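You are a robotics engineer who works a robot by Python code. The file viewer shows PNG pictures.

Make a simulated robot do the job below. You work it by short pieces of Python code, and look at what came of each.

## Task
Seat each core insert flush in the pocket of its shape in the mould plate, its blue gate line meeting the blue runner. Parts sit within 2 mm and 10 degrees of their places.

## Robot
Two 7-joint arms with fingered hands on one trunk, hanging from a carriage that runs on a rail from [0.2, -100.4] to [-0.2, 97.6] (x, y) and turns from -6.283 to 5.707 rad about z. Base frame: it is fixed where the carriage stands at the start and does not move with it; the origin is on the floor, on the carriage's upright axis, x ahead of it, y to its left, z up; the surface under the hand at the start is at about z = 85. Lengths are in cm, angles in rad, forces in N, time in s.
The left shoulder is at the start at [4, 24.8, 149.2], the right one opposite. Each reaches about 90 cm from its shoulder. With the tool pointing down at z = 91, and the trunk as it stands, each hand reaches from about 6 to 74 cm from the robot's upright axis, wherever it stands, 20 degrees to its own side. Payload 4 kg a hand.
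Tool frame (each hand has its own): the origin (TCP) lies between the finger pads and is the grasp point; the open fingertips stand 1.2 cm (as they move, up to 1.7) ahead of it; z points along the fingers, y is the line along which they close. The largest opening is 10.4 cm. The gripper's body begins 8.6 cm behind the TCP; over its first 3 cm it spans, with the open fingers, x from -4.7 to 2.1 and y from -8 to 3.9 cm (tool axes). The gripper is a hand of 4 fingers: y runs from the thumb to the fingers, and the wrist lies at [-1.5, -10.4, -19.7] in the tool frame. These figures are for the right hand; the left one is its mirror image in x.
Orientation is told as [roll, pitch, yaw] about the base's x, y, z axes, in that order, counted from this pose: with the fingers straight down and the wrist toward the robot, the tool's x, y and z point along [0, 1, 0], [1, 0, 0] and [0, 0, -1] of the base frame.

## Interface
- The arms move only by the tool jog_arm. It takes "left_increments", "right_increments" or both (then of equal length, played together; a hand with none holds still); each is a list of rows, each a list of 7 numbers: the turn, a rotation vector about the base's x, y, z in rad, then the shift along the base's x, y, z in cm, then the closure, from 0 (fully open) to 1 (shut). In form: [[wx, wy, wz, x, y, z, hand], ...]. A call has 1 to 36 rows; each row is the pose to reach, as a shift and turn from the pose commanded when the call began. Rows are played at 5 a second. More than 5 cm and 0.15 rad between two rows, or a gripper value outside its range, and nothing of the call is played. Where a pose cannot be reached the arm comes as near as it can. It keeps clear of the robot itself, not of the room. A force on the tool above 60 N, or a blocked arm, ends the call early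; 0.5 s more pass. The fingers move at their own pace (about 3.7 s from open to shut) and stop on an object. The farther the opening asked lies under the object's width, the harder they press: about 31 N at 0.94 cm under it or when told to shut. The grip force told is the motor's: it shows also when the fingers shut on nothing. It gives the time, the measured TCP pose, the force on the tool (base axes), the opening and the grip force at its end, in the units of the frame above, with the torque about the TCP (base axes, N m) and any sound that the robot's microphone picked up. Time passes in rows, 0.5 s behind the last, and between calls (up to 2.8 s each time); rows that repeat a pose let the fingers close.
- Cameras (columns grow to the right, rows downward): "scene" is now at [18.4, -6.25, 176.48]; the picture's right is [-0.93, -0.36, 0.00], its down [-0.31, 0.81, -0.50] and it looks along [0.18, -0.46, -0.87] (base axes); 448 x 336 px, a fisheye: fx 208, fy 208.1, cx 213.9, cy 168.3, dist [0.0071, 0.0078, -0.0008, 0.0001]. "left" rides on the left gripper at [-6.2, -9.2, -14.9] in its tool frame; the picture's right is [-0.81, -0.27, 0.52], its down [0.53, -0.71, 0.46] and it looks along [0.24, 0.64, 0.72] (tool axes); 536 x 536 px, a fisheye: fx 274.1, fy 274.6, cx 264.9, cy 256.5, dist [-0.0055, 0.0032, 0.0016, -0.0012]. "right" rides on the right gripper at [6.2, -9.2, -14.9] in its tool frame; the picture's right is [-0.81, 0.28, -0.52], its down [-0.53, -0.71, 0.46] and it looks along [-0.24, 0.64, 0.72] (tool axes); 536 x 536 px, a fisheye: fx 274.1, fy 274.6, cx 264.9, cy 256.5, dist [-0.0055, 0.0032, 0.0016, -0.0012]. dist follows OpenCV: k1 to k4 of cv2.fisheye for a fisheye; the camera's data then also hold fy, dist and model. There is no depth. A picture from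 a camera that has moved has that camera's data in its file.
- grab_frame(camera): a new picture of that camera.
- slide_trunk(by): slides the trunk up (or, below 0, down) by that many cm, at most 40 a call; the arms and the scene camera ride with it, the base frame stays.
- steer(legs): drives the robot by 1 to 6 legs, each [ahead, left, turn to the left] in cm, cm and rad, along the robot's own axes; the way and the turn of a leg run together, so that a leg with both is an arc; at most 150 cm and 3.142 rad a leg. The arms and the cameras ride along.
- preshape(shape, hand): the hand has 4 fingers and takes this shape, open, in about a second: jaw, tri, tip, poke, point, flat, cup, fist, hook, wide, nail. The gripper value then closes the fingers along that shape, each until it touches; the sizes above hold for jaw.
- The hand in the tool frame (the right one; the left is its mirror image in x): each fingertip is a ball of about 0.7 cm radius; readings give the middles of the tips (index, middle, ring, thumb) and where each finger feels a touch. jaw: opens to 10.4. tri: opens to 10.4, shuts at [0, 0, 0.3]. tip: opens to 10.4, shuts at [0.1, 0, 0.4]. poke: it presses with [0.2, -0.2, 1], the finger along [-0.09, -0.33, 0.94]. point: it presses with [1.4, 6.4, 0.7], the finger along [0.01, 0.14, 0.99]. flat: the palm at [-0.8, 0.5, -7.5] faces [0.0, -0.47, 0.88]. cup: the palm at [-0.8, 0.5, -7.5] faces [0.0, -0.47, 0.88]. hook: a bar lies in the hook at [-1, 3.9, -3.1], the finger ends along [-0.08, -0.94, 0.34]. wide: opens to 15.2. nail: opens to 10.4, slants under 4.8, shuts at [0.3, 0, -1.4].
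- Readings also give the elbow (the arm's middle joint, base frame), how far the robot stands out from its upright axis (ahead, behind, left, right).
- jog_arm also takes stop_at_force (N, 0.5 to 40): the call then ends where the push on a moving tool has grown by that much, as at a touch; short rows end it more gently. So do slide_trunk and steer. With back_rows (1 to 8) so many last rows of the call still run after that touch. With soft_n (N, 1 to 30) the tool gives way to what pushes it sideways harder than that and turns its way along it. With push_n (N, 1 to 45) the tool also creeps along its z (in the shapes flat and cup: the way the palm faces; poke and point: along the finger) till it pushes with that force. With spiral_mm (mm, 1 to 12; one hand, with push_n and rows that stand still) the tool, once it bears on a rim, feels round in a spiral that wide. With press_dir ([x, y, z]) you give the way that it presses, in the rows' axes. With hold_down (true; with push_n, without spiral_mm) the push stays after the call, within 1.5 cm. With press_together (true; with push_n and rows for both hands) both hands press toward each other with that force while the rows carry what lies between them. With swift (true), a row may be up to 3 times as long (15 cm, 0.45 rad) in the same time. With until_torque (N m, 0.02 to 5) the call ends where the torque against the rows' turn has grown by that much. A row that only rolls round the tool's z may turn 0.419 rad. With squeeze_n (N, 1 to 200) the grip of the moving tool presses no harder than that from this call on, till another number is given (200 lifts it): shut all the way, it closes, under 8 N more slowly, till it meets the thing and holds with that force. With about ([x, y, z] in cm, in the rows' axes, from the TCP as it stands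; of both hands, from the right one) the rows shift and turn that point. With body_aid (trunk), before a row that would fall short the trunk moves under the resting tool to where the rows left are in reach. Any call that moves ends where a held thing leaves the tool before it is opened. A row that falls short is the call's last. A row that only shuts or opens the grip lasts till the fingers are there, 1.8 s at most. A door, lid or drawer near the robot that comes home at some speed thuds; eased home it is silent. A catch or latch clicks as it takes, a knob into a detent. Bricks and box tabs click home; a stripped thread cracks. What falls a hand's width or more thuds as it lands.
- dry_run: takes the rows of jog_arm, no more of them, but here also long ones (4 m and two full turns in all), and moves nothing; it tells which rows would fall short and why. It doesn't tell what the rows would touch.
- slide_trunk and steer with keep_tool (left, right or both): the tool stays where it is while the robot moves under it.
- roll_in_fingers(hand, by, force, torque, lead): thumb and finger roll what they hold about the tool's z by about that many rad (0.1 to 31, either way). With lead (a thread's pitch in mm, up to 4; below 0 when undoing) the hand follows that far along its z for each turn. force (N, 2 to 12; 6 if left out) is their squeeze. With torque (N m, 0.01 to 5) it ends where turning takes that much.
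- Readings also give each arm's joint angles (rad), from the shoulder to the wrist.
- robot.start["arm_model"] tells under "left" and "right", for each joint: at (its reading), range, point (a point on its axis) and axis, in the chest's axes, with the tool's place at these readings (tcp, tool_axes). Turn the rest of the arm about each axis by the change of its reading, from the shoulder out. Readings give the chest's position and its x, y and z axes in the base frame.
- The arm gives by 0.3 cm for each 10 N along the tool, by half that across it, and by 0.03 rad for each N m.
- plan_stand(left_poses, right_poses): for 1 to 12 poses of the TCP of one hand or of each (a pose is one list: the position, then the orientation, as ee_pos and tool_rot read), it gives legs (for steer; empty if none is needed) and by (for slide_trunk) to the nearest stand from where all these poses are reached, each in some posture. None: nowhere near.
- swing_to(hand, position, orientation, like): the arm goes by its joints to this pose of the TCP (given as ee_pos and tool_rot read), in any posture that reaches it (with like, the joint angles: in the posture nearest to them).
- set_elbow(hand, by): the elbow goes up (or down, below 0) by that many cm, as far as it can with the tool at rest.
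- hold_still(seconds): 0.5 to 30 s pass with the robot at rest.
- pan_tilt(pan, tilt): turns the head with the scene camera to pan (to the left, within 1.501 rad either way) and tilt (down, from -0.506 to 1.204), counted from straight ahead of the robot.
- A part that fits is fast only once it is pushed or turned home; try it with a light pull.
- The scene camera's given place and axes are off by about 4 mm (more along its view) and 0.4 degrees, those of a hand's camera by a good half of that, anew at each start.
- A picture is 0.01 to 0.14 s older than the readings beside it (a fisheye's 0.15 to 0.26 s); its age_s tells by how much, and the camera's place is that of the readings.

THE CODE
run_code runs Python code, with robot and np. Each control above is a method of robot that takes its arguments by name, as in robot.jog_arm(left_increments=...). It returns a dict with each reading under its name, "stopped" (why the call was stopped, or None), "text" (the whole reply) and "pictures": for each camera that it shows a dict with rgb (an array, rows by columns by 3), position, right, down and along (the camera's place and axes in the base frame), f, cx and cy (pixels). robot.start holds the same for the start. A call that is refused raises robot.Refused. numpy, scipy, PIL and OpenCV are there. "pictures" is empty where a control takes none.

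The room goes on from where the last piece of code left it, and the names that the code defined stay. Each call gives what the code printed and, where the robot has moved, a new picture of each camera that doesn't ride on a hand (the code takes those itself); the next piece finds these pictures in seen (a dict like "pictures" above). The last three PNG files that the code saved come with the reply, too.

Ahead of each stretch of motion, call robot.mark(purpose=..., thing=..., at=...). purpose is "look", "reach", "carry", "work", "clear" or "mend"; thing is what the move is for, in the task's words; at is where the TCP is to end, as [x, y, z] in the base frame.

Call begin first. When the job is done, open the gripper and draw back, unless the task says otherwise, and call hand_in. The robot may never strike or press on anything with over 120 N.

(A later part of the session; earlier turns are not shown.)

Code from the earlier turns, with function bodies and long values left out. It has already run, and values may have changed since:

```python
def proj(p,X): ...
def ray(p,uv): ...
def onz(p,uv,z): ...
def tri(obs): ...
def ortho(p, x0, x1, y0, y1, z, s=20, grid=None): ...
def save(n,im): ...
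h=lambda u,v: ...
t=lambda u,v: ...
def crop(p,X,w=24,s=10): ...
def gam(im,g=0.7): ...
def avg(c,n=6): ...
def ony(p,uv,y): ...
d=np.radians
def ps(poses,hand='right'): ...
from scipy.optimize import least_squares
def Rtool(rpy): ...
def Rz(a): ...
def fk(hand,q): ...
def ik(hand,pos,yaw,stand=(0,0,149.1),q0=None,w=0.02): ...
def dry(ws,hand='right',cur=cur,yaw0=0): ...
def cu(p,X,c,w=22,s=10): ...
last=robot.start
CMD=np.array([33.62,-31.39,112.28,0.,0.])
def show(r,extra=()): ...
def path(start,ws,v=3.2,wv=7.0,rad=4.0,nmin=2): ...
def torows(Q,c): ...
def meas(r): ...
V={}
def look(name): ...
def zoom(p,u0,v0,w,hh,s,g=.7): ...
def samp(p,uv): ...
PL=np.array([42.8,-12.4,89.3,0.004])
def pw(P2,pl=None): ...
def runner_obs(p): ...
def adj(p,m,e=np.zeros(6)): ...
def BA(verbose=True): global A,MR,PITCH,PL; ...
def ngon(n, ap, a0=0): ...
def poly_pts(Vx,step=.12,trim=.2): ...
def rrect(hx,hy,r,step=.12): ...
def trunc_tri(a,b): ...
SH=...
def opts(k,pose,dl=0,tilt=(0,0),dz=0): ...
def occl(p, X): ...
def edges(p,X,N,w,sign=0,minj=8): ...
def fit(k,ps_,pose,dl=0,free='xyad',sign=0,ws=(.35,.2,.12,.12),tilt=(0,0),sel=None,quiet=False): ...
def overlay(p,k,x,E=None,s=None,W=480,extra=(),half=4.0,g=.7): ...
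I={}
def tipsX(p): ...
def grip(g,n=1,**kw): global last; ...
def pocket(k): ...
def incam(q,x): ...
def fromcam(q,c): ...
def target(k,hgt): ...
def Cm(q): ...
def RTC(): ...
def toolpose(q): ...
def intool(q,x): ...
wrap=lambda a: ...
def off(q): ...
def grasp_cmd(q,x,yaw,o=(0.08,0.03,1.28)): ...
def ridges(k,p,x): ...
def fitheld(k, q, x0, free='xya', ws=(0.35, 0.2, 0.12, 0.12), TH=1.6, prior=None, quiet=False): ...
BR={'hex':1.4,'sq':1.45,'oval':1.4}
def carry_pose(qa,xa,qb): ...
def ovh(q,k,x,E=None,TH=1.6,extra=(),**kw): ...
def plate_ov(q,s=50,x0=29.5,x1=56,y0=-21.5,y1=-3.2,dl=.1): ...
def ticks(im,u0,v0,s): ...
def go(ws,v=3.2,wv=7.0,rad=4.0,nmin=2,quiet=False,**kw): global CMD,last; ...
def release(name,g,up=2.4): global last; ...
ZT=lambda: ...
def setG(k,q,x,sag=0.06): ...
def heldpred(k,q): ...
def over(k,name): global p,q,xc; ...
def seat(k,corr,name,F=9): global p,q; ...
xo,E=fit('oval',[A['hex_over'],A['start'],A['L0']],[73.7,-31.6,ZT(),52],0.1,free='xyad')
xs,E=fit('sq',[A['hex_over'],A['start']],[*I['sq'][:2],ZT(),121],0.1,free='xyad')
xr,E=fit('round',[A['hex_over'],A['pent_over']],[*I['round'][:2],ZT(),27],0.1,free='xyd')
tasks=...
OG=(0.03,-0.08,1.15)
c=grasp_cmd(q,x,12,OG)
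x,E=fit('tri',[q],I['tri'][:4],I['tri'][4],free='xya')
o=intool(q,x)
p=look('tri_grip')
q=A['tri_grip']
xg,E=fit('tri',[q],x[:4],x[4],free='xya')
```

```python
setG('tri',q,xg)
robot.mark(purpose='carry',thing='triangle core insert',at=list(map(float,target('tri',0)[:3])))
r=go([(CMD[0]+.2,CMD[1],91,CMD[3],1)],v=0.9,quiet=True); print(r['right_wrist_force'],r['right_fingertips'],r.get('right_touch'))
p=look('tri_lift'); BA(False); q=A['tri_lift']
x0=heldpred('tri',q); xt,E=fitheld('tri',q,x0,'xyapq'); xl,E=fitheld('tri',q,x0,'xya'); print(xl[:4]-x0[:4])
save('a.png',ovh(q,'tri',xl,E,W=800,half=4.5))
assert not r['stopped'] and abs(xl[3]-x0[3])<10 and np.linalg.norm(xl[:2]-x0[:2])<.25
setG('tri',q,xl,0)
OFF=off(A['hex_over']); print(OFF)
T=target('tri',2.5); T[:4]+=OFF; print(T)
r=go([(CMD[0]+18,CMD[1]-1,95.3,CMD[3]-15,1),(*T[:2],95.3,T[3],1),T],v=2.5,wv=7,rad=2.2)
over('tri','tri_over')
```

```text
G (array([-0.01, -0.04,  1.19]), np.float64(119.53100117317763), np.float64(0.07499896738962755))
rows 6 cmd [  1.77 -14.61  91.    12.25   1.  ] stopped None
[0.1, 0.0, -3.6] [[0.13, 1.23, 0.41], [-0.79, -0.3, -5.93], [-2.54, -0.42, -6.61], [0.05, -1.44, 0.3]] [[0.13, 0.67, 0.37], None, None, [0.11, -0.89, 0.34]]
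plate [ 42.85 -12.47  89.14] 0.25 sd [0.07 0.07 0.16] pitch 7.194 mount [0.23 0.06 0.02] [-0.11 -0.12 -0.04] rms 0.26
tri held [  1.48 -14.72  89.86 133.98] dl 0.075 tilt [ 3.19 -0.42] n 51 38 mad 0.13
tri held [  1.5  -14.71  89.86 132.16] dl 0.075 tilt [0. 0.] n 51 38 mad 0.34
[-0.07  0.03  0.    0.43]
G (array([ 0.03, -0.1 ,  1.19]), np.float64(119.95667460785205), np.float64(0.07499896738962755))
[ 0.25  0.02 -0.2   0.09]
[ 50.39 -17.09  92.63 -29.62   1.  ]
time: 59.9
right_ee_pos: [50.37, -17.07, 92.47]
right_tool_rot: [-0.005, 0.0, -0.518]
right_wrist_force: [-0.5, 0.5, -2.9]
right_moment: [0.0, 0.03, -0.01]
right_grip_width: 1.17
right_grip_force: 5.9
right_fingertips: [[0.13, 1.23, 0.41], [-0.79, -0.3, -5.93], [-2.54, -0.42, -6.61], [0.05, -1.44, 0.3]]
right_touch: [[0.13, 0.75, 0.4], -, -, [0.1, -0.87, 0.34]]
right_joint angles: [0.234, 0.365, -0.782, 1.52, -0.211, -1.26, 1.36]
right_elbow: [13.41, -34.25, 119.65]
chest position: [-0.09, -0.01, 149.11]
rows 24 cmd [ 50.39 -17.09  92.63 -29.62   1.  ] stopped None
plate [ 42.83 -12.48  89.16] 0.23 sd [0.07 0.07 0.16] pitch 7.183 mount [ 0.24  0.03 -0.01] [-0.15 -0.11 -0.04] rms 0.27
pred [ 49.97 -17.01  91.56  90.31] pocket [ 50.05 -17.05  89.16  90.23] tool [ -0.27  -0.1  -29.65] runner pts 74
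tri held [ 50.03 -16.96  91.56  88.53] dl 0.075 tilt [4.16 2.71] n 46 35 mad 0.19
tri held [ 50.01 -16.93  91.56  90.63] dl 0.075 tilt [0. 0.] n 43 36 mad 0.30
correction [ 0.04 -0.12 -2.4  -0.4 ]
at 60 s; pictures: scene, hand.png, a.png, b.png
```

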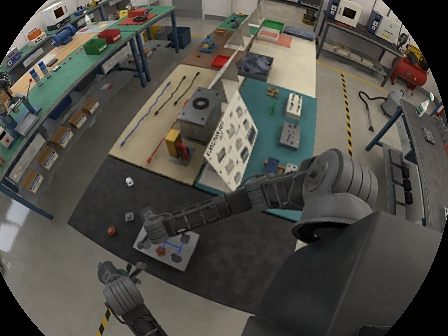

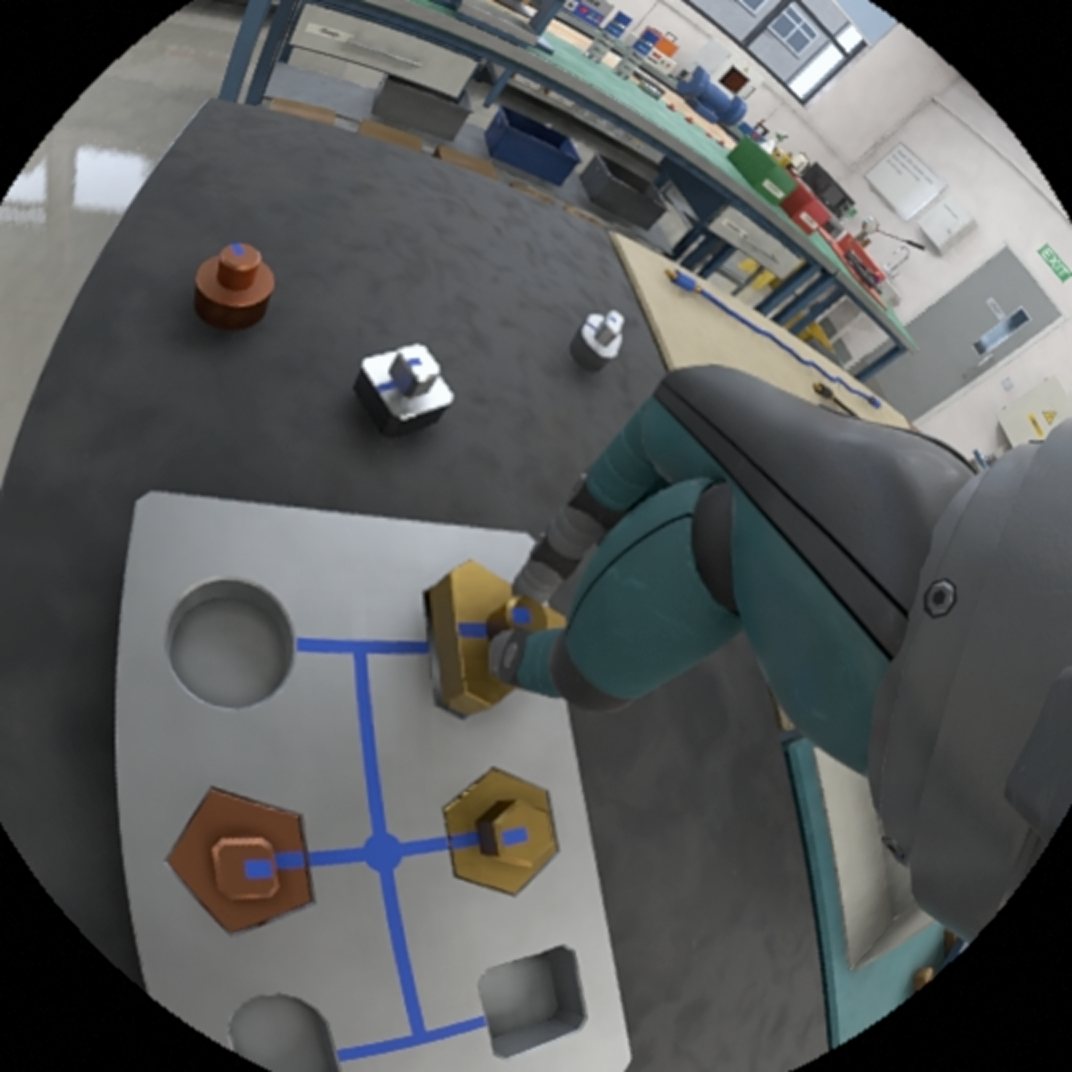

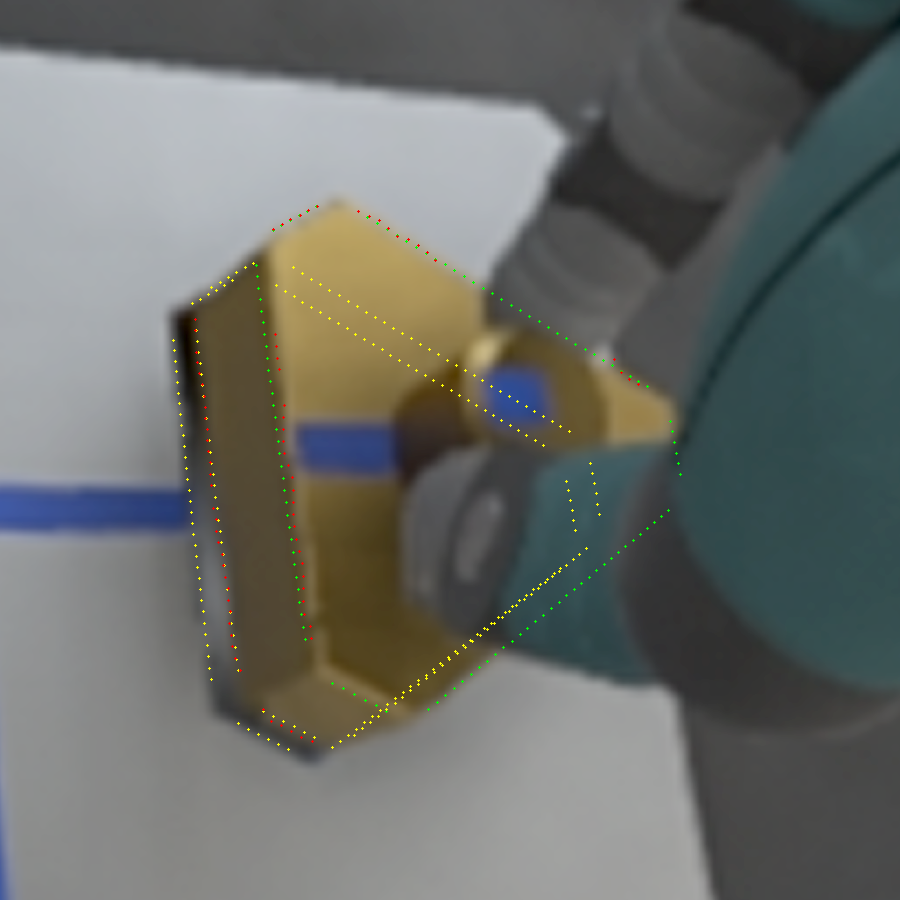

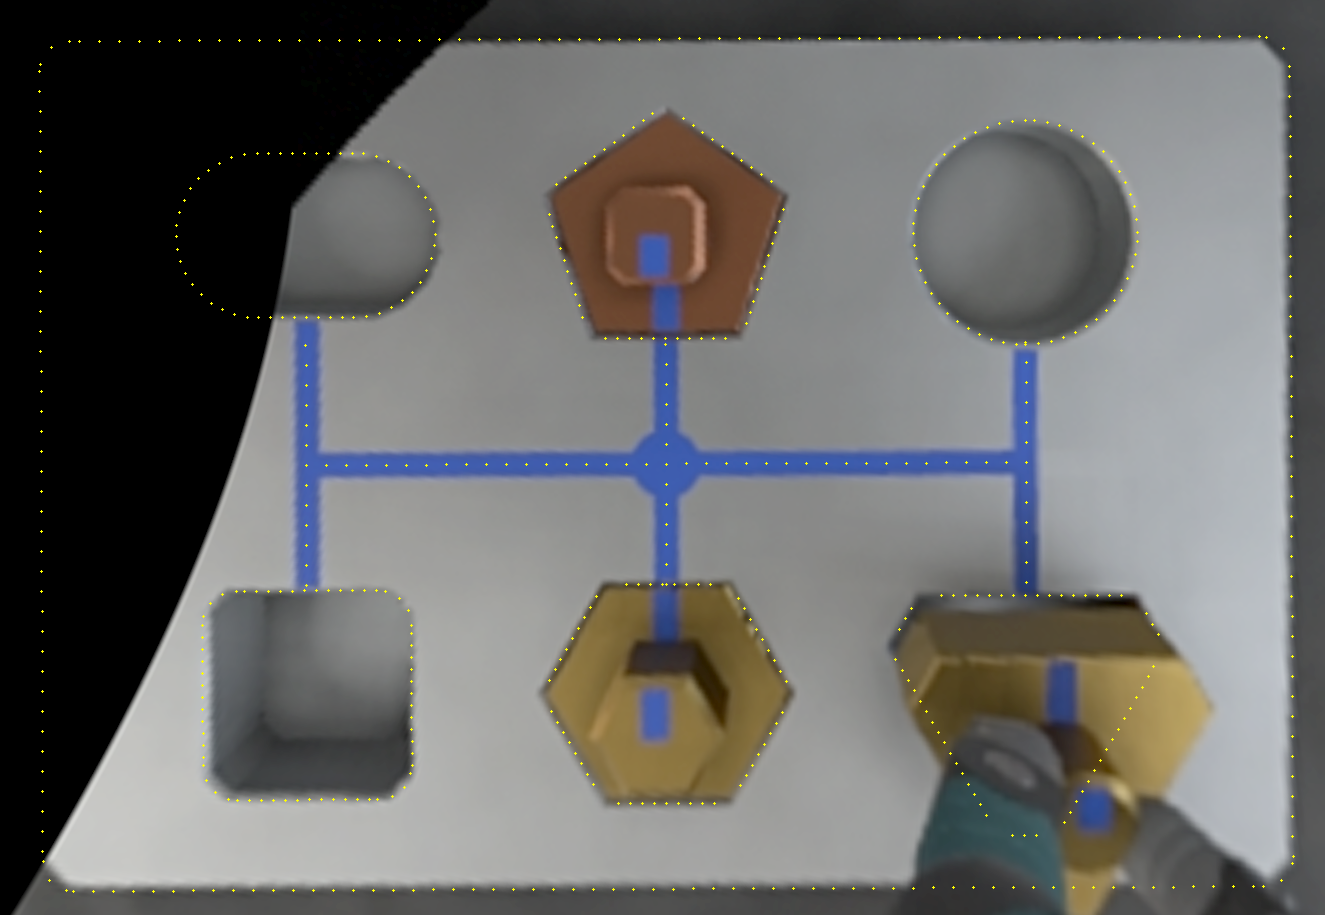

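```python
seat('tri',(.03,-.10,0.0),'tri_in',F=8)
```

```text
seat z 90.23516541862715
time: 63.1
right_ee_pos: [50.44, -17.05, 90.23]
right_tool_rot: [-0.003, -0.001, -0.516]
right_wrist_force: [-0.6, 1.0, -0.2]
right_moment: [0.0, 0.03, 0.04]
right_grip_width: 0.98
right_grip_force: 5.9
right_fingertips: [[0.11, 1.11, 0.42], [-0.79, -0.3, -5.93], [-2.54, -0.42, -6.61], [0.04, -1.47, 0.33]]
right_touch: [[-0.03, 0.61, 0.47], -, -, [0.11, -1.0, 0.3]]
right_joint angles: [0.234, 0.342, -0.787, 1.442, -0.236, -1.201, 1.381]
right_elbow: [13.63, -33.63, 119.21]
chest position: [-0.09, -0.01, 149.1]
rows 13 cmd [ 50.42 -17.19  90.23 -29.62   1.  ] stopped stopped in row 13 (right hand): the force on the tool changed by as much as was asked; the commanded pose now lies on the row's line, as far along as the tool got
plate [ 42.84 -12.48  89.15] 0.24 sd [0.06 0.07 0.16] pitch 7.188 mount [0.23 0.04 0.  ] [-0.13 -0.11 -0.04] rms 0.27
pred [ 50.11 -17.08  89.06  90.41] pocket [ 50.06 -17.05  89.15  90.24] pocket in tool [ 0.03 -0.16  1.1 ]
at 63 s; pictures: scene, hand.png, a.png
```

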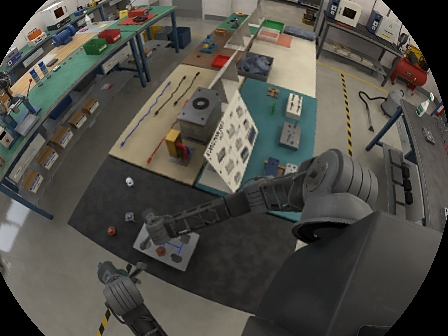

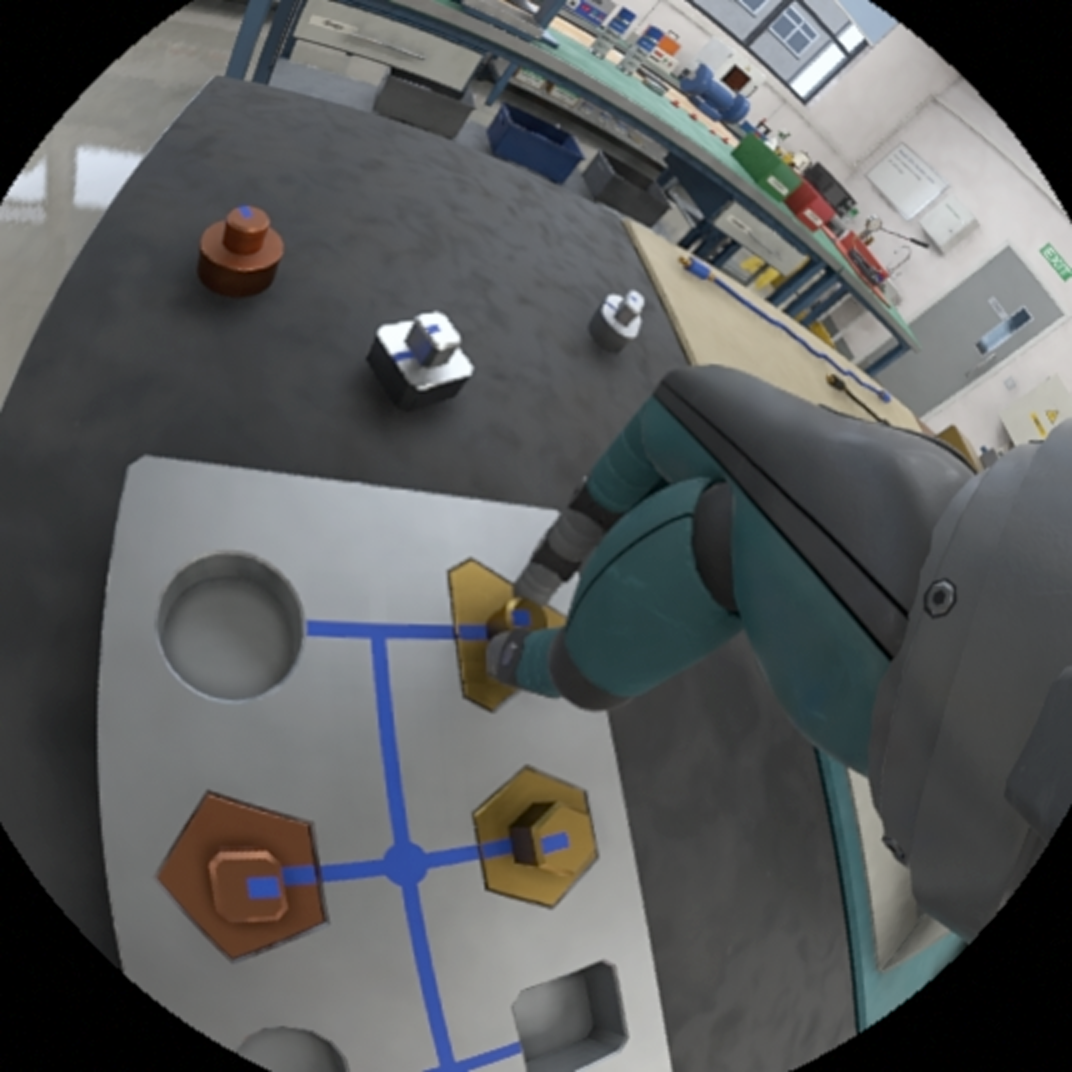

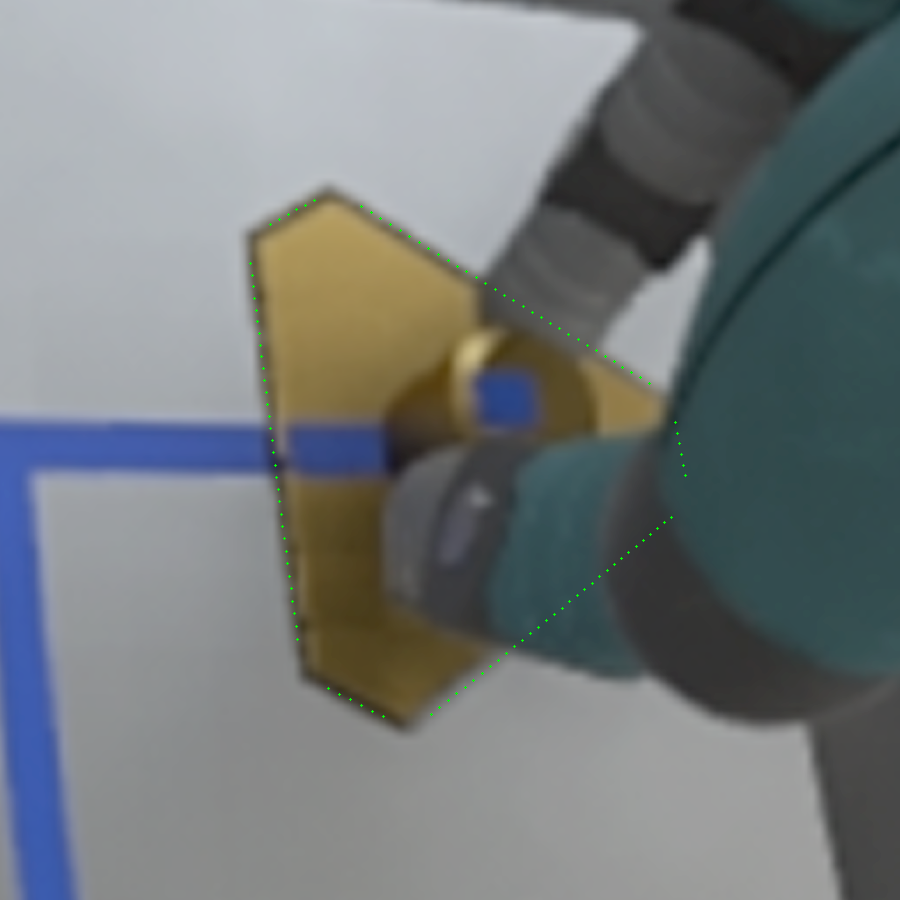

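```python
xo,E=fit('oval',[A['hex_over'],A['tri_over'],A['start']],[73.7,-31.6,ZT(),57],0.1,free='xyad'); I['oval']=xo
xs,E=fit('sq',[A['tri_over'],A['tri_in']],[*I['sq'][:2],ZT(),122],0.1,free='xyad'); I['sq']=xs
xr,E=fit('round',[A['tri_over'],A['tri_in']],[*I['round'][:2],ZT(),27],0.1,free='xyd'); I['round']=xr
save('a.png',np.vstack([np.hstack([gam(ortho(A[n],I[k][0]-3,I[k][0]+3.001,I[k][1]-3,I[k][1]+3.001,ZT()+1.6,70,1),.9) for k in ('round','sq','oval')]) for n in ('tri_over','pent_over')]))
def tr(w,st):
    y0,hd,dz=st; v=Rz(-d(hd))@(np.array(w[:3])-[0,y0,dz]); return (*v,w[3]-hd)
sqW=[(64.3,-15.7,95,32),(64.3,-15.7,88.6,32),(64.3,-15.7,95.3,32),(35.8,-17.1,95.3,0),(35.8,-17.1,90,0),(35.8,-17.1,95,0)]
def rW(a): return [(69.2,-5.7,95,a),(69.2,-5.7,88.6,a),(69.2,-5.7,95,a),(50.2,-7.8,95,a-117),(50.2,-7.8,90,a-117),(50.2,-7.8,95,a-117)]
oW=[(73.7,-31.6,95,59),(73.7,-31.6,88.4,59),(73.7,-31.6,95.3,59)]
oP=[(35.7,-7.9,95.3,-90),(35.7,-7.9,90,-90)]
import re
for st in [(0,30,-10),(-10,20,-12),(-10,30,-6),(-10,30,-10),(-15,25,-8),(-15,35,-4),(-10,45,0),(-15,45,0),(-20,40,0),(0,40,-6),(-20,20,-10),(-15,10,-15)]:
    w0=(*CMD[:2],95,CMD[3])
    Wl=[w0]+[tr(w0,np.array(st)*s) for s in (.5,1)]+[tr(w,st) for w in sqW+rW(70)+oW+oP]
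    print(st,dry(Wl,cur=CMD[:3],yaw0=CMD[3]).split('\n')[0][:230])
```

```text
oval pose [ 73.8  -31.6   87.58  58.65] dl 0.096 tilt [0. 0.] n 309 mad 0.08
sq pose [ 64.28 -15.73  87.58 121.73] dl 0.071 tilt [0. 0.] n 211 mad 0.20
round pose [69.23 -5.68 87.58 27.  ] dl 0.098 tilt [0. 0.] n 190 mad 0.14
(0, 30, -10) right hand would fall short: row 7, 9, 19, 20 (row 7: joint 4 at its end (1 is at the shoulder); short by 2.4 cm and 0.052 rad; another posture of the arm reaches the last pose; with body_aid the robot looks for a place from which
(-10, 20, -12) right hand would fall short: row 19, 20 (row 19: the arm would meet the other arm; short by 8.7 cm and 0.506 rad; the last pose is in reach with the trunk moved by 5.0 cm; with body_aid the robot looks for a place from which the r
(-10, 30, -6) right hand would fall short: row 19, 20 (row 19: the arm would meet the robot's body; short by 4.6 cm and 0.262 rad; another posture of the arm reaches the last pose; with body_aid the robot looks for a place from which the rows a
(-10, 30, -10) right hand would fall short: row 19, 20 (row 19: the arm would meet the robot's body; short by 6.4 cm and 0.384 rad; another posture of the arm reaches the last pose; with body_aid the robot looks for a place from which the rows a
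(-15, 25, -8) right hand would fall short: row 19, 20 (row 19: the arm would meet the other arm; short by 8.8 cm and 0.506 rad; the last pose is in reach with the trunk moved by -20.0 cm; with body_aid the robot looks for a place from which the
(-15, 35, -4) right hand would fall short: row 19, 20 (row 19: the arm would meet the robot's body; short by 5.0 cm and 0.279 rad; another posture of the arm reaches the last pose; with body_aid the robot looks for a place from which the rows a
(-10, 45, 0) right hand would fall short: row 19 (row 19: the arm would meet the robot's body; short by 1.0 cm and 0.052 rad; another posture of the arm reaches the last pose; with body_aid the robot looks for a place from which the rows are i
(-15, 45, 0) right hand would fall short: row 19, 20 (row 19: the arm would meet the robot's body; short by 2.5 cm and 0.157 rad; another posture of the arm reaches the last pose; with body_aid the robot looks for a place from which the rows a
(-20, 40, 0) right hand would fall short: row 19, 20 (row 19: the arm would meet the robot's body; short by 4.1 cm and 0.227 rad; another posture of the arm reaches the last pose; with body_aid the robot looks for a place from which the rows a
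(0, 40, -6) right hand would fall short: row 19 (row 19: the arm would meet the robot's body; short by 1.0 cm and 0.052 rad; another posture of the arm reaches the last pose; with body_aid the robot looks for a place from which the rows are i
(-20, 20, -10) right hand would fall short: row 13, 14, 15, 19, 20 (row 13: the arm would meet the other arm; short by 2.3 cm and 0.244 rad; the last pose is in reach with the trunk moved by -30.0 cm; with body_aid the robot looks for a place fr
(-15, 10, -15) right hand would fall short: row 13, 14, 15, 16, 19, 20 (row 13: the arm would meet the other arm; short by 3.1 cm and 0.332 rad; the last pose is in reach with the trunk moved by 10.0 cm; with body_aid the robot looks for a place
at 63 s; pictures: scene, a.png
```

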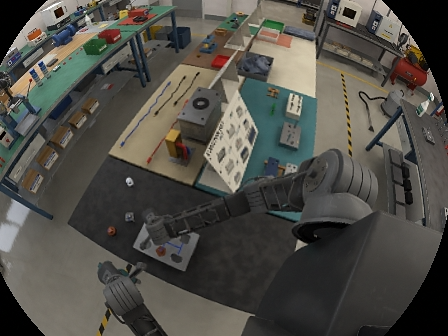

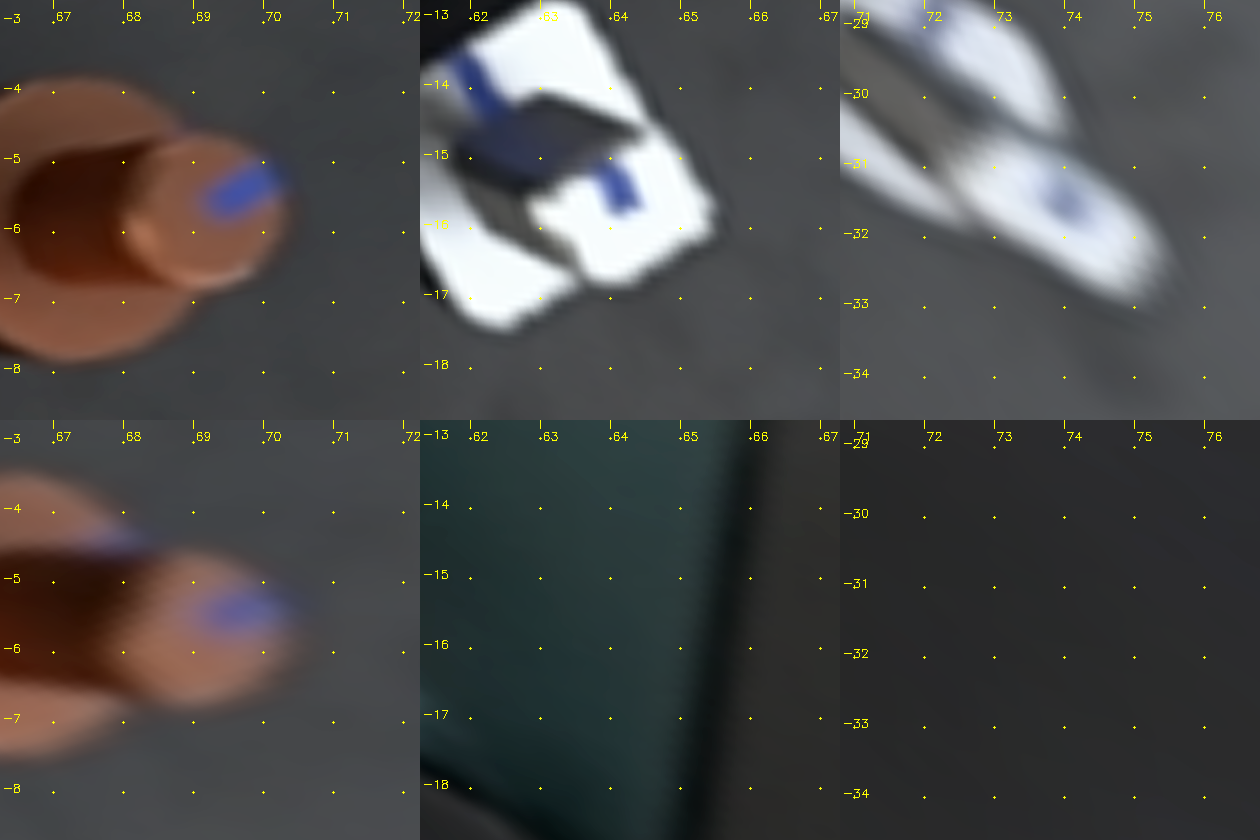

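```python
for st in [(0,45,-4),(0,45,-3),(0,50,-3),(-5,45,0),(-5,50,0),(-7,48,0),(0,42,-5)]:
    w0=(*CMD[:2],95,CMD[3])
    Wl=[w0]+[tr(w0,np.array(st)*s) for s in (.5,1)]+[tr(w,st) for w in sqW+rW(70)+oW]
    print(st,dry(Wl+[tr(w,st) for w in oP],cur=CMD[:3],yaw0=CMD[3]).split('\n')[0][:200])
    st2=(st[0],st[1],st[2]+7)
    print('   up7',dry(Wl+[tr(w,st2) for w in oP],cur=CMD[:3],yaw0=CMD[3]).split('\n')[0][:200])
    print('   ',ik('right',(73.9,-31.6,88.5),59,(st[0],st[1],149.1+st[2]),q0=np.array([0,1,-.6,1,0,0,1.]))[:3])
```

```text
(0, 45, -4) every row is in reach
   up7 every row is in reach
    (array([ 0.11,  1.12, -0.75,  0.47, -0.37,  0.88,  1.32]), np.float64(2.608808198010721e-06), array([ 43.21, -31.91, 129.41]))
(0, 45, -3) right hand would fall short: row 16, 17, 18, 19, 20 (row 16: joint 3, 7 at its end (1 is at the shoulder); short by 8.6 cm and 0.471 rad; another posture of the arm reaches the last pose; with body_ai
   up7 right hand would fall short: row 16, 17, 18, 19 (row 16: joint 3, 7 at its end (1 is at the shoulder); short by 8.6 cm and 0.471 rad; another posture of the arm reaches the last pose; with body_aid th
    (array([ 0.22,  1.05, -0.84,  0.32, -0.35,  0.94,  1.28]), np.float64(0.0001416905810957513), array([ 43.68, -29.65, 128.87]))
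(0, 50, -3) right hand would fall short: row 10, 11, 12, 13, 16, 19, 20 (row 10: joint 7 at its end (1 is at the shoulder); short by 5.0 cm and 0.175 rad; another posture of the arm reaches the last pose; with bo
   up7 right hand would fall short: row 10, 11, 12, 13, 16, 19, 20 (row 10: joint 7 at its end (1 is at the shoulder); short by 5.0 cm and 0.175 rad; another posture of the arm reaches the last pose; with bo
    (array([ 0.01,  1.11, -0.81,  0.37, -0.13,  0.93,  1.21]), np.float64(0.0001431890856329808), array([ 44.53, -29.18, 129.64]))
(-5, 45, 0) every row is in reach
   up7 every row is in reach
    (array([ 0.29,  0.98, -0.94,  0.34, -0.33,  0.84,  1.29]), np.float64(0.00032527091500590325), array([ 43.86, -32.53, 130.46]))
(-5, 50, 0) right hand would fall short: row 19, 20 (row 19: joint 1 at its end (1 is at the shoulder); short by 38.0 cm and 2.199 rad; another posture of the arm reaches the last pose; with body_aid the robot lo
   up7 every row is in reach
    (array([ 0.07,  1.05, -0.79,  0.42, -0.23,  0.82,  1.25]), np.float64(4.9954567086825045e-05), array([ 44.5 , -32.68, 131.25]))
(-7, 48, 0) every row is in reach
   up7 every row is in reach
    (array([ 0.11,  1.07, -0.81,  0.53, -0.3 ,  0.74,  1.32]), np.float64(1.4434407021815878e-05), array([ 44.17, -35.95, 131.86]))
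(0, 42, -5) right hand would fall short: row 19 (row 19: the arm would meet the robot's body; short by 0.5 cm and 0.035 rad; another posture of the arm reaches the last pose; with body_aid the robot looks for a p
   up7 every row is in reach
    (array([ 0.19,  1.13, -0.77,  0.54, -0.47,  0.85,  1.38]), np.float64(7.059156523841754e-06), array([ 42.4 , -33.52, 129.02]))
at 63 s; pictures: scene
```

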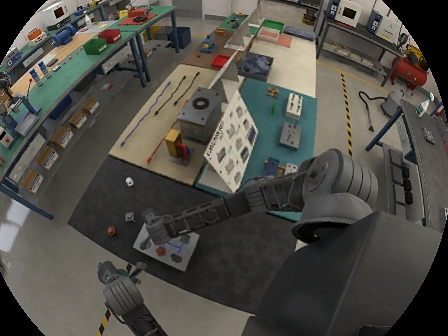

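```python
st=(-8,45,0); w0=(55,-16.5,95,-8)
Wl=[w0,tr(w0,(-8,0,0)),tr(w0,(-8,22,0)),tr(w0,st)]+[tr(w,st) for w in sqW+rW(70)+oW]
tx=dry(Wl,cur=CMD[:3],yaw0=CMD[3]); print(tx); assert tx.startswith('every')
release('triangle core insert',0.70)
robot.mark(purpose='reach',thing='square core insert',at=[64.3,-15.7,88.7])
r=go([(*CMD[:2],94.5,CMD[3],.68),(*w0,.62)],rad=2,v=2.5,quiet=True)
before=meas(last)
r=robot.steer(legs=[[0,-8,0],[0,0,float(d(45))]],keep_tool='right'); last=r; show(r); print(before,meas(r),r['left_ee_pos'])
```

```text
every row is in reach
right fingertips at the last pose, as now bent (base frame): [[36.4, -68.4, 94.8], [35.3, -69.6, 101.1], [35.6, -71.3, 101.8], [33.9, -69.0, 94.9]]
released 2.94 None [[0.03, 2.33, 0.41], [-0.9, -0.43, -4.88], [-2.5, -0.71, -5.61], [0.13, -2.45, 0.33]] None
rows 8 cmd [ 55.   -16.5   95.    -8.     0.62] stopped None
time: 74.8
right_ee_pos: [54.85, -17.28, 94.97]
right_tool_rot: [0.003, 0.002, -0.152]
right_wrist_force: [-0.1, -0.4, 0.0]
right_moment: [0.03, 0.0, 0.01]
right_grip_width: 3.58
right_grip_force: 0.1
right_shape: tip
right_fingertips: [[-0.05, 2.62, 0.47], [-0.91, -0.45, -4.72], [-2.5, -0.65, -5.43], [0.0, -2.66, 0.34]]
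right_joint angles: [-0.496, 1.011, -0.284, 1.979, -0.009, -1.166, 1.773]
right_elbow: [34.79, -46.76, 131.75]
robot x, y, heading: [-0.13, -8.35, 0.773]
chest position: [-0.01, -8.0, 149.02]
[ 54.95 -16.41  95.03  -8.19] [ 54.85 -17.28  94.97  -8.71] [29.34, 27.36, 110.07]
at 75 s; pictures: scene
```

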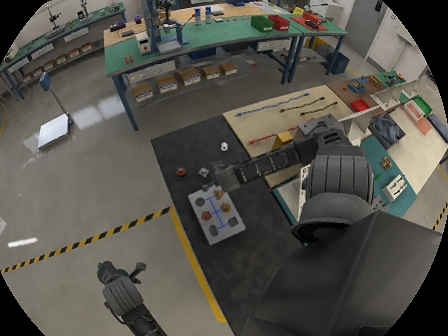

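```python
CMD[:4]=meas(last)
RTC0=RTC(); RTC=lambda: RTC0
NEW=[]
def look2(name,verbose=True):
    global SO
    p=look(name); NEW.append(name)
    def mk(p,so,e):
        q=adj(p,MR); Rr=Rz(so[3]); c=np.array([0,-8,0]); dp=Rr@(q['position']-c)+c+so[:3]-q['position']
        return adj(q,np.zeros(6),np.r_[dp+e[:3],e[3:]+[0,0,so[3]]])
    p['ro']=runner_obs(mk(p,SO,np.zeros(6)))
    for it in range(2):
        names=[n for n in NEW if len(V[n]['ro'])>10]
        def f(x):
            res=[x[:4]/[.4,.4,.1,.01]]
            for i,n in enumerate(names):
                e=x[4+6*i:10+6*i]; q=mk(V[n],x[:4],e); res+=[e[:3]/.07,e[3:]/.0015]
                o=V[n]['ro']; X=onz(q,o[:,:2],PL[2]); dist=np.linalg.norm(X-q['position'],axis=1); Y=(X-PL[:3])@Rz(PL[3])
                res.append(np.where(o[:,2]==3,Y[:,1],Y[:,0]-(o[:,2]-1)*PITCH)/(dist/p['f']*.4))
            return np.concatenate(res)
        s=least_squares(f,np.r_[SO,np.zeros(6*len(names))],loss='soft_l1',f_scale=2,x_scale='jac'); SO=s.x[:4].copy()
        for n in NEW:
            e=s.x[4+6*names.index(n):][:6] if n in names else np.zeros(6); A[n]=mk(V[n],SO,e)
        p['ro']=runner_obs(A[name])
    print('stand offset',SO[:3],round(np.degrees(SO[3]),2),'view',e[:3],np.degrees(e[3:]),'n',len(p['ro']),'rms %.2f'%s.fun.std())
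    return p,A[name]
SO=np.zeros(4)
p,q=look2('st2'); print(off(q),toolpose(q)[2])
save('b.png',plate_ov(q,dl=.14))
xs,E=fit('sq',[q],I['sq'][:4],0.07,free='xyad')
```

```text
stand offset [-0.05  0.26 -0.04] -0.03 view [-0.    0.01 -0.02] [ 0.01 -0.   -0.01] n 71 rms 0.13
[ 0.25 -0.02 -0.07  0.  ] [ 0.12  0.15 -8.71]
sq pose [ 64.25 -15.73  87.58 121.37] dl 0.061 tilt [0. 0.] n 128 mad 0.14
at 75 s; pictures: hand.png, b.png
```

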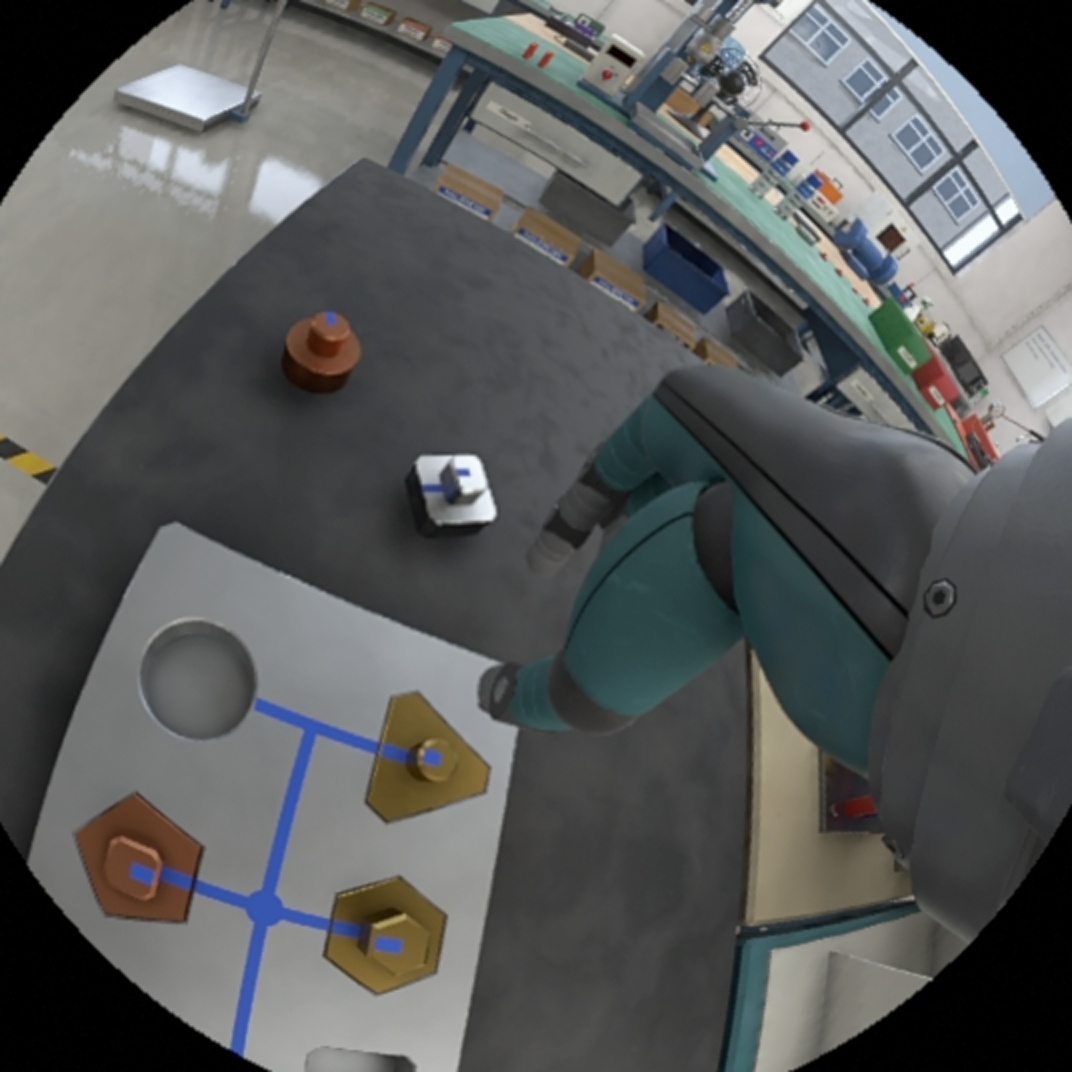

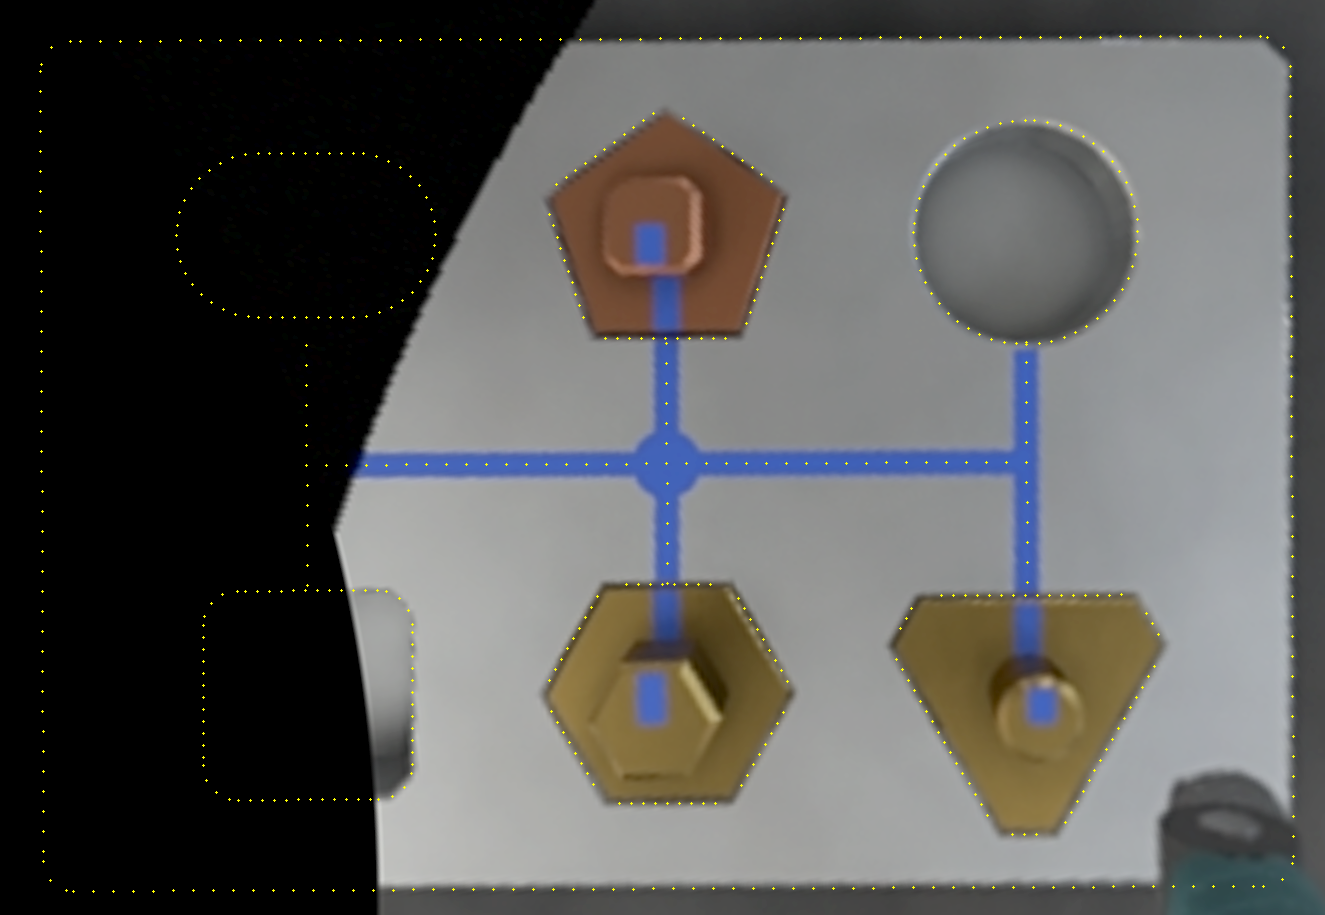

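```python
I['sq']=xs
OG=(0.05,-0.09,1.15)
c=grasp_cmd(q,xs,wrap(xs[3]-90),OG); print(c)
tx=dry([(*c[:2],91.5,c[3])],cur=CMD[:3],yaw0=CMD[3]); print(tx)
tp=np.array(eval(tx.split('frame): ')[1].split('\n')[0])); assert np.linalg.norm((tp[0]+tp[3])[:2]/2-c[:2])<1
r=go([(*c[:2],94,c[3],.62),(*c[:2],91.3,c[3],.62)],rad=2.5,v=2.5)
p,q=look2('sq_h')
x,E=fit('sq',[q],I['sq'][:4],0.06,free='xyad',ws=(.45,.3,.2,.12,.12)); print(intool(q,x),off(q),toolpose(q)[2])
save('a.png',overlay(q,'sq',x,E[0],W=800,extra=[tipsX(p),opts(rrect(1.,1.1,.4),x[:4],dz=1.5)[0]],half=4.5,g=1))
```

```text
[ 64.61 -15.74  88.67  31.37]
every row is in reach
right fingertips at the last pose, as now bent (base frame): [[66.8, -14.4, 91.1], [64.7, -16.7, 96.2], [65.3, -18.2, 97.0], [62.3, -17.1, 91.2]]
time: 77.2
right_ee_pos: [64.44, -15.71, 91.28]
right_tool_rot: [-0.001, 0.003, 0.544]
right_wrist_force: [-0.3, 0.1, 0.3]
right_moment: [0.01, 0.0, -0.01]
right_grip_width: 3.58
right_grip_force: 0.0
right_fingertips: [[-0.05, 2.62, 0.47], [-0.91, -0.45, -4.72], [-2.5, -0.65, -5.43], [0.0, -2.66, 0.34]]
right_joint angles: [-0.175, 1.148, -0.545, 1.557, 0.291, -0.419, 1.105]
right_elbow: [40.61, -43.94, 134.26]
chest position: [-0.01, -8.0, 149.02]
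rows 10 cmd [ 64.61 -15.74  91.3   31.37   0.62] stopped None
stand offset [-0.05  0.19 -0.05] -0.01 view [ 0.   -0.04 -0.01] [-0.01 -0.    0.03] n 23 rms 0.17
sq pose [ 64.2  -15.76  87.58 120.79] dl 0.068 tilt [0. 0.] n 94 mad 0.17
[ 0.1  -0.02  3.87] [ 0.34  0.1  -0.16  0.2 ] [ 0.05  0.06 31.18]
at 77 s; pictures: scene, hand.png, a.png
```

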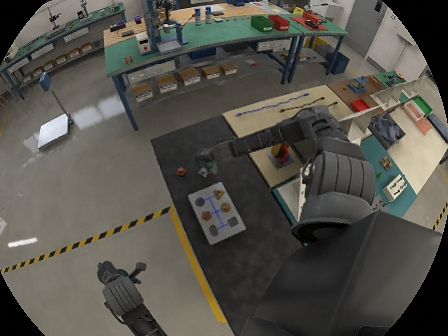

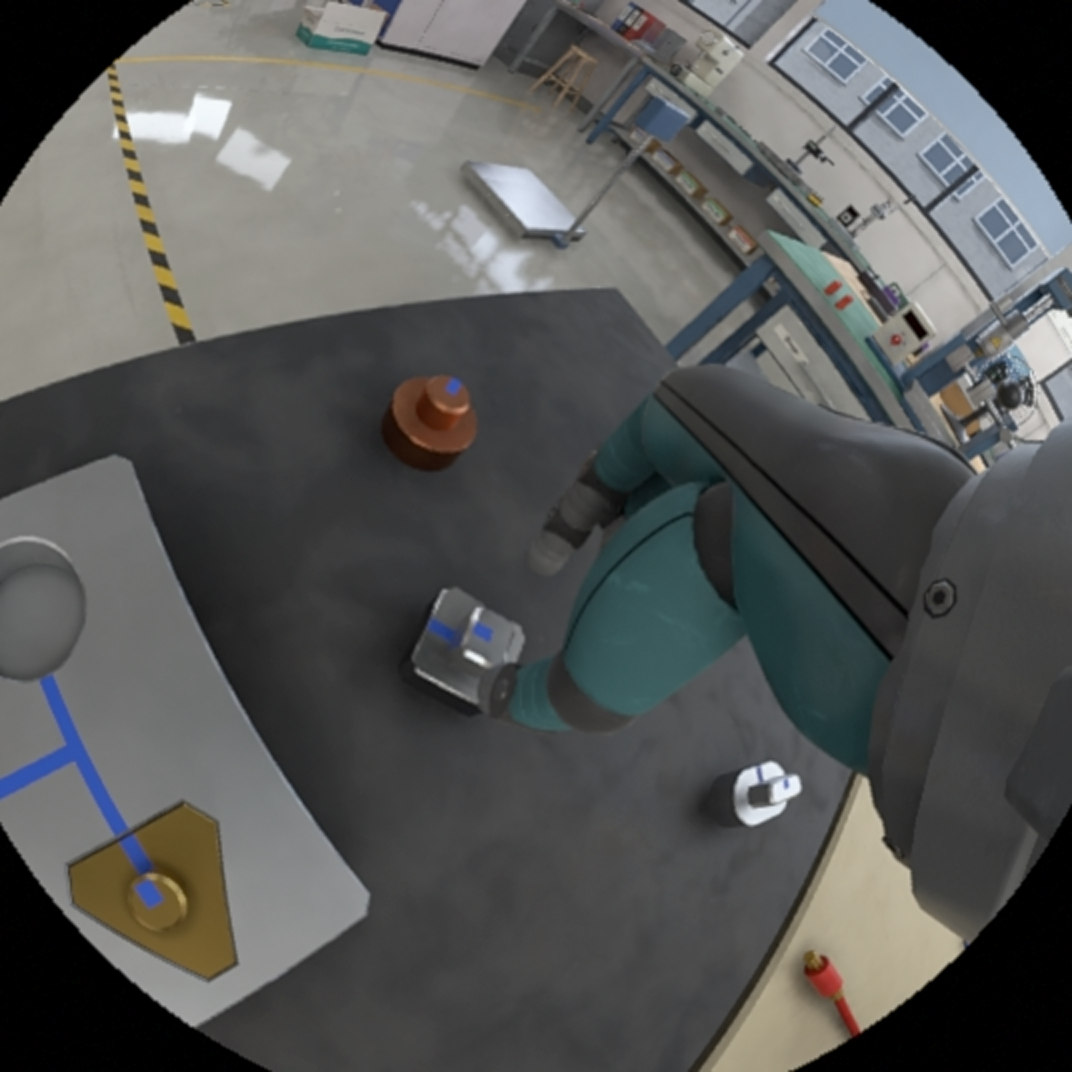

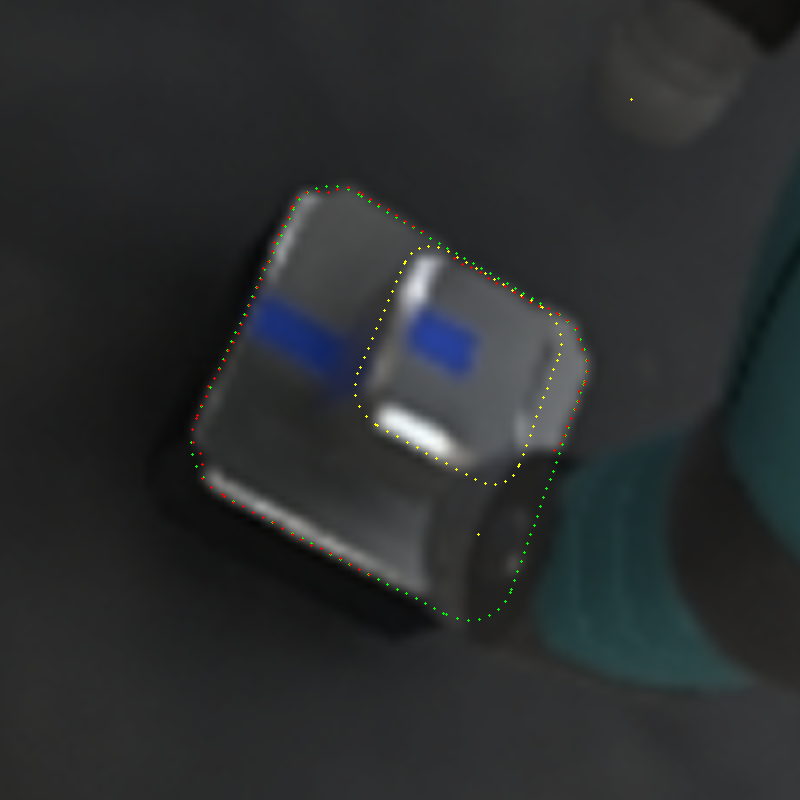

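```python
def chamf(hx,hy,c): return np.array([(hx,-hy+c),(hx,hy-c),(hx-c,hy),(-hx+c,hy),(-hx,hy-c),(-hx,-hy+c),(-hx+c,-hy),(hx-c,-hy)])
SH['sq']=poly_pts(chamf(1.95,1.95,.38),trim=.15)
x,E=fit('sq',[q],x[:4],0.06,free='xyad'); I['sq']=x
def pick(k,yaw,g,N,tolx=.2,free='xya'):
    global p,q,x,xg
    c=grasp_cmd(q,I[k],yaw,OG); print(c)
    r=go([(*c,g)],v=1.2,quiet=True); print(last['right_wrist_force'],last['right_fingertips'])
    p,q=look2(k+'_pre')
    x,E=fit(k,[q],I[k][:4],I[k][4],free=free); o=intool(q,x); print(o)
    save('a.png',ovh(q,k,x,E[0],W=800,half=4.5))
    assert abs(o[0]-OG[0])<tolx and abs(o[1]-OG[1])<.3
    r=grip(1.0,1,squeeze_n=N)
    p,q=look2(k+'_grip')
    xg,E=fit(k,[q],x[:4],x[4],free=free); print(intool(q,xg))
    save('a.png',ovh(q,k,xg,E[0],W=800,half=4.5))
pick('sq',31.2,0.68,9)
```

```text
sq pose [ 64.19 -15.76  87.58 120.64] dl 0.059 tilt [0. 0.] n 79 mad 0.22
[ 64.63 -15.66  88.58  31.4 ]
rows 5 cmd [ 64.63 -15.66  88.58  31.4    0.68] stopped None
[-1.1, -1.0, 0.2] [[0.08, 2.51, 0.41], [-0.91, -0.45, -4.72], [-2.5, -0.65, -5.43], [-0.05, -2.51, 0.26]]
stand offset [-0.09  0.19 -0.04] 0.0 view [-0.08  0.01  0.02] [0.01 0.03 0.01] n 14 rms 0.20
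sq pose [ 64.26 -15.72  87.58 122.96] dl 0.059 tilt [0. 0.] n 69 mad 0.31
[-0.06 -0.01  1.22]
time: 80.0
right_ee_pos: [64.41, -15.53, 88.57]
right_tool_rot: [-0.001, 0.003, 0.544]
right_wrist_force: [0.4, 0.2, 0.5]
right_mean force: [-0.04, 0.17, 0.05]
right_moment: [0.03, 0.01, 0.03]
right_grip_width: 1.66
right_grip_force: 9.3
right_shape: tip
right_fingertips: [[0.01, 1.53, 0.44], [-0.79, -0.47, -5.19], [-2.46, -0.66, -5.95], [-0.03, -1.74, 0.31]]
right_touch: [[0.02, 1.0, 0.38], -, -, [-0.04, -1.18, 0.3]]
right_joint angles: [-0.133, 1.068, -0.574, 1.461, 0.269, -0.387, 1.065]
right_elbow: [39.46, -42.36, 131.82]
right joints allow a turn about the tool's z of: [3.142, -0.349]
robot x, y, heading: [-0.13, -8.35, 0.773]
chest position: [-0.01, -8.0, 149.01]
stand offset [-0.11  0.19 -0.04] 0.0 view [-0.03  0.02  0.01] [0.01 0.01 0.  ] n 14 rms 0.20
sq pose [ 64.29 -15.77  87.58 121.74] dl 0.059 tilt [0. 0.] n 58 mad 0.32
[-0.11 -0.02  1.19]
at 80 s; pictures: scene, hand.png, a.png
```

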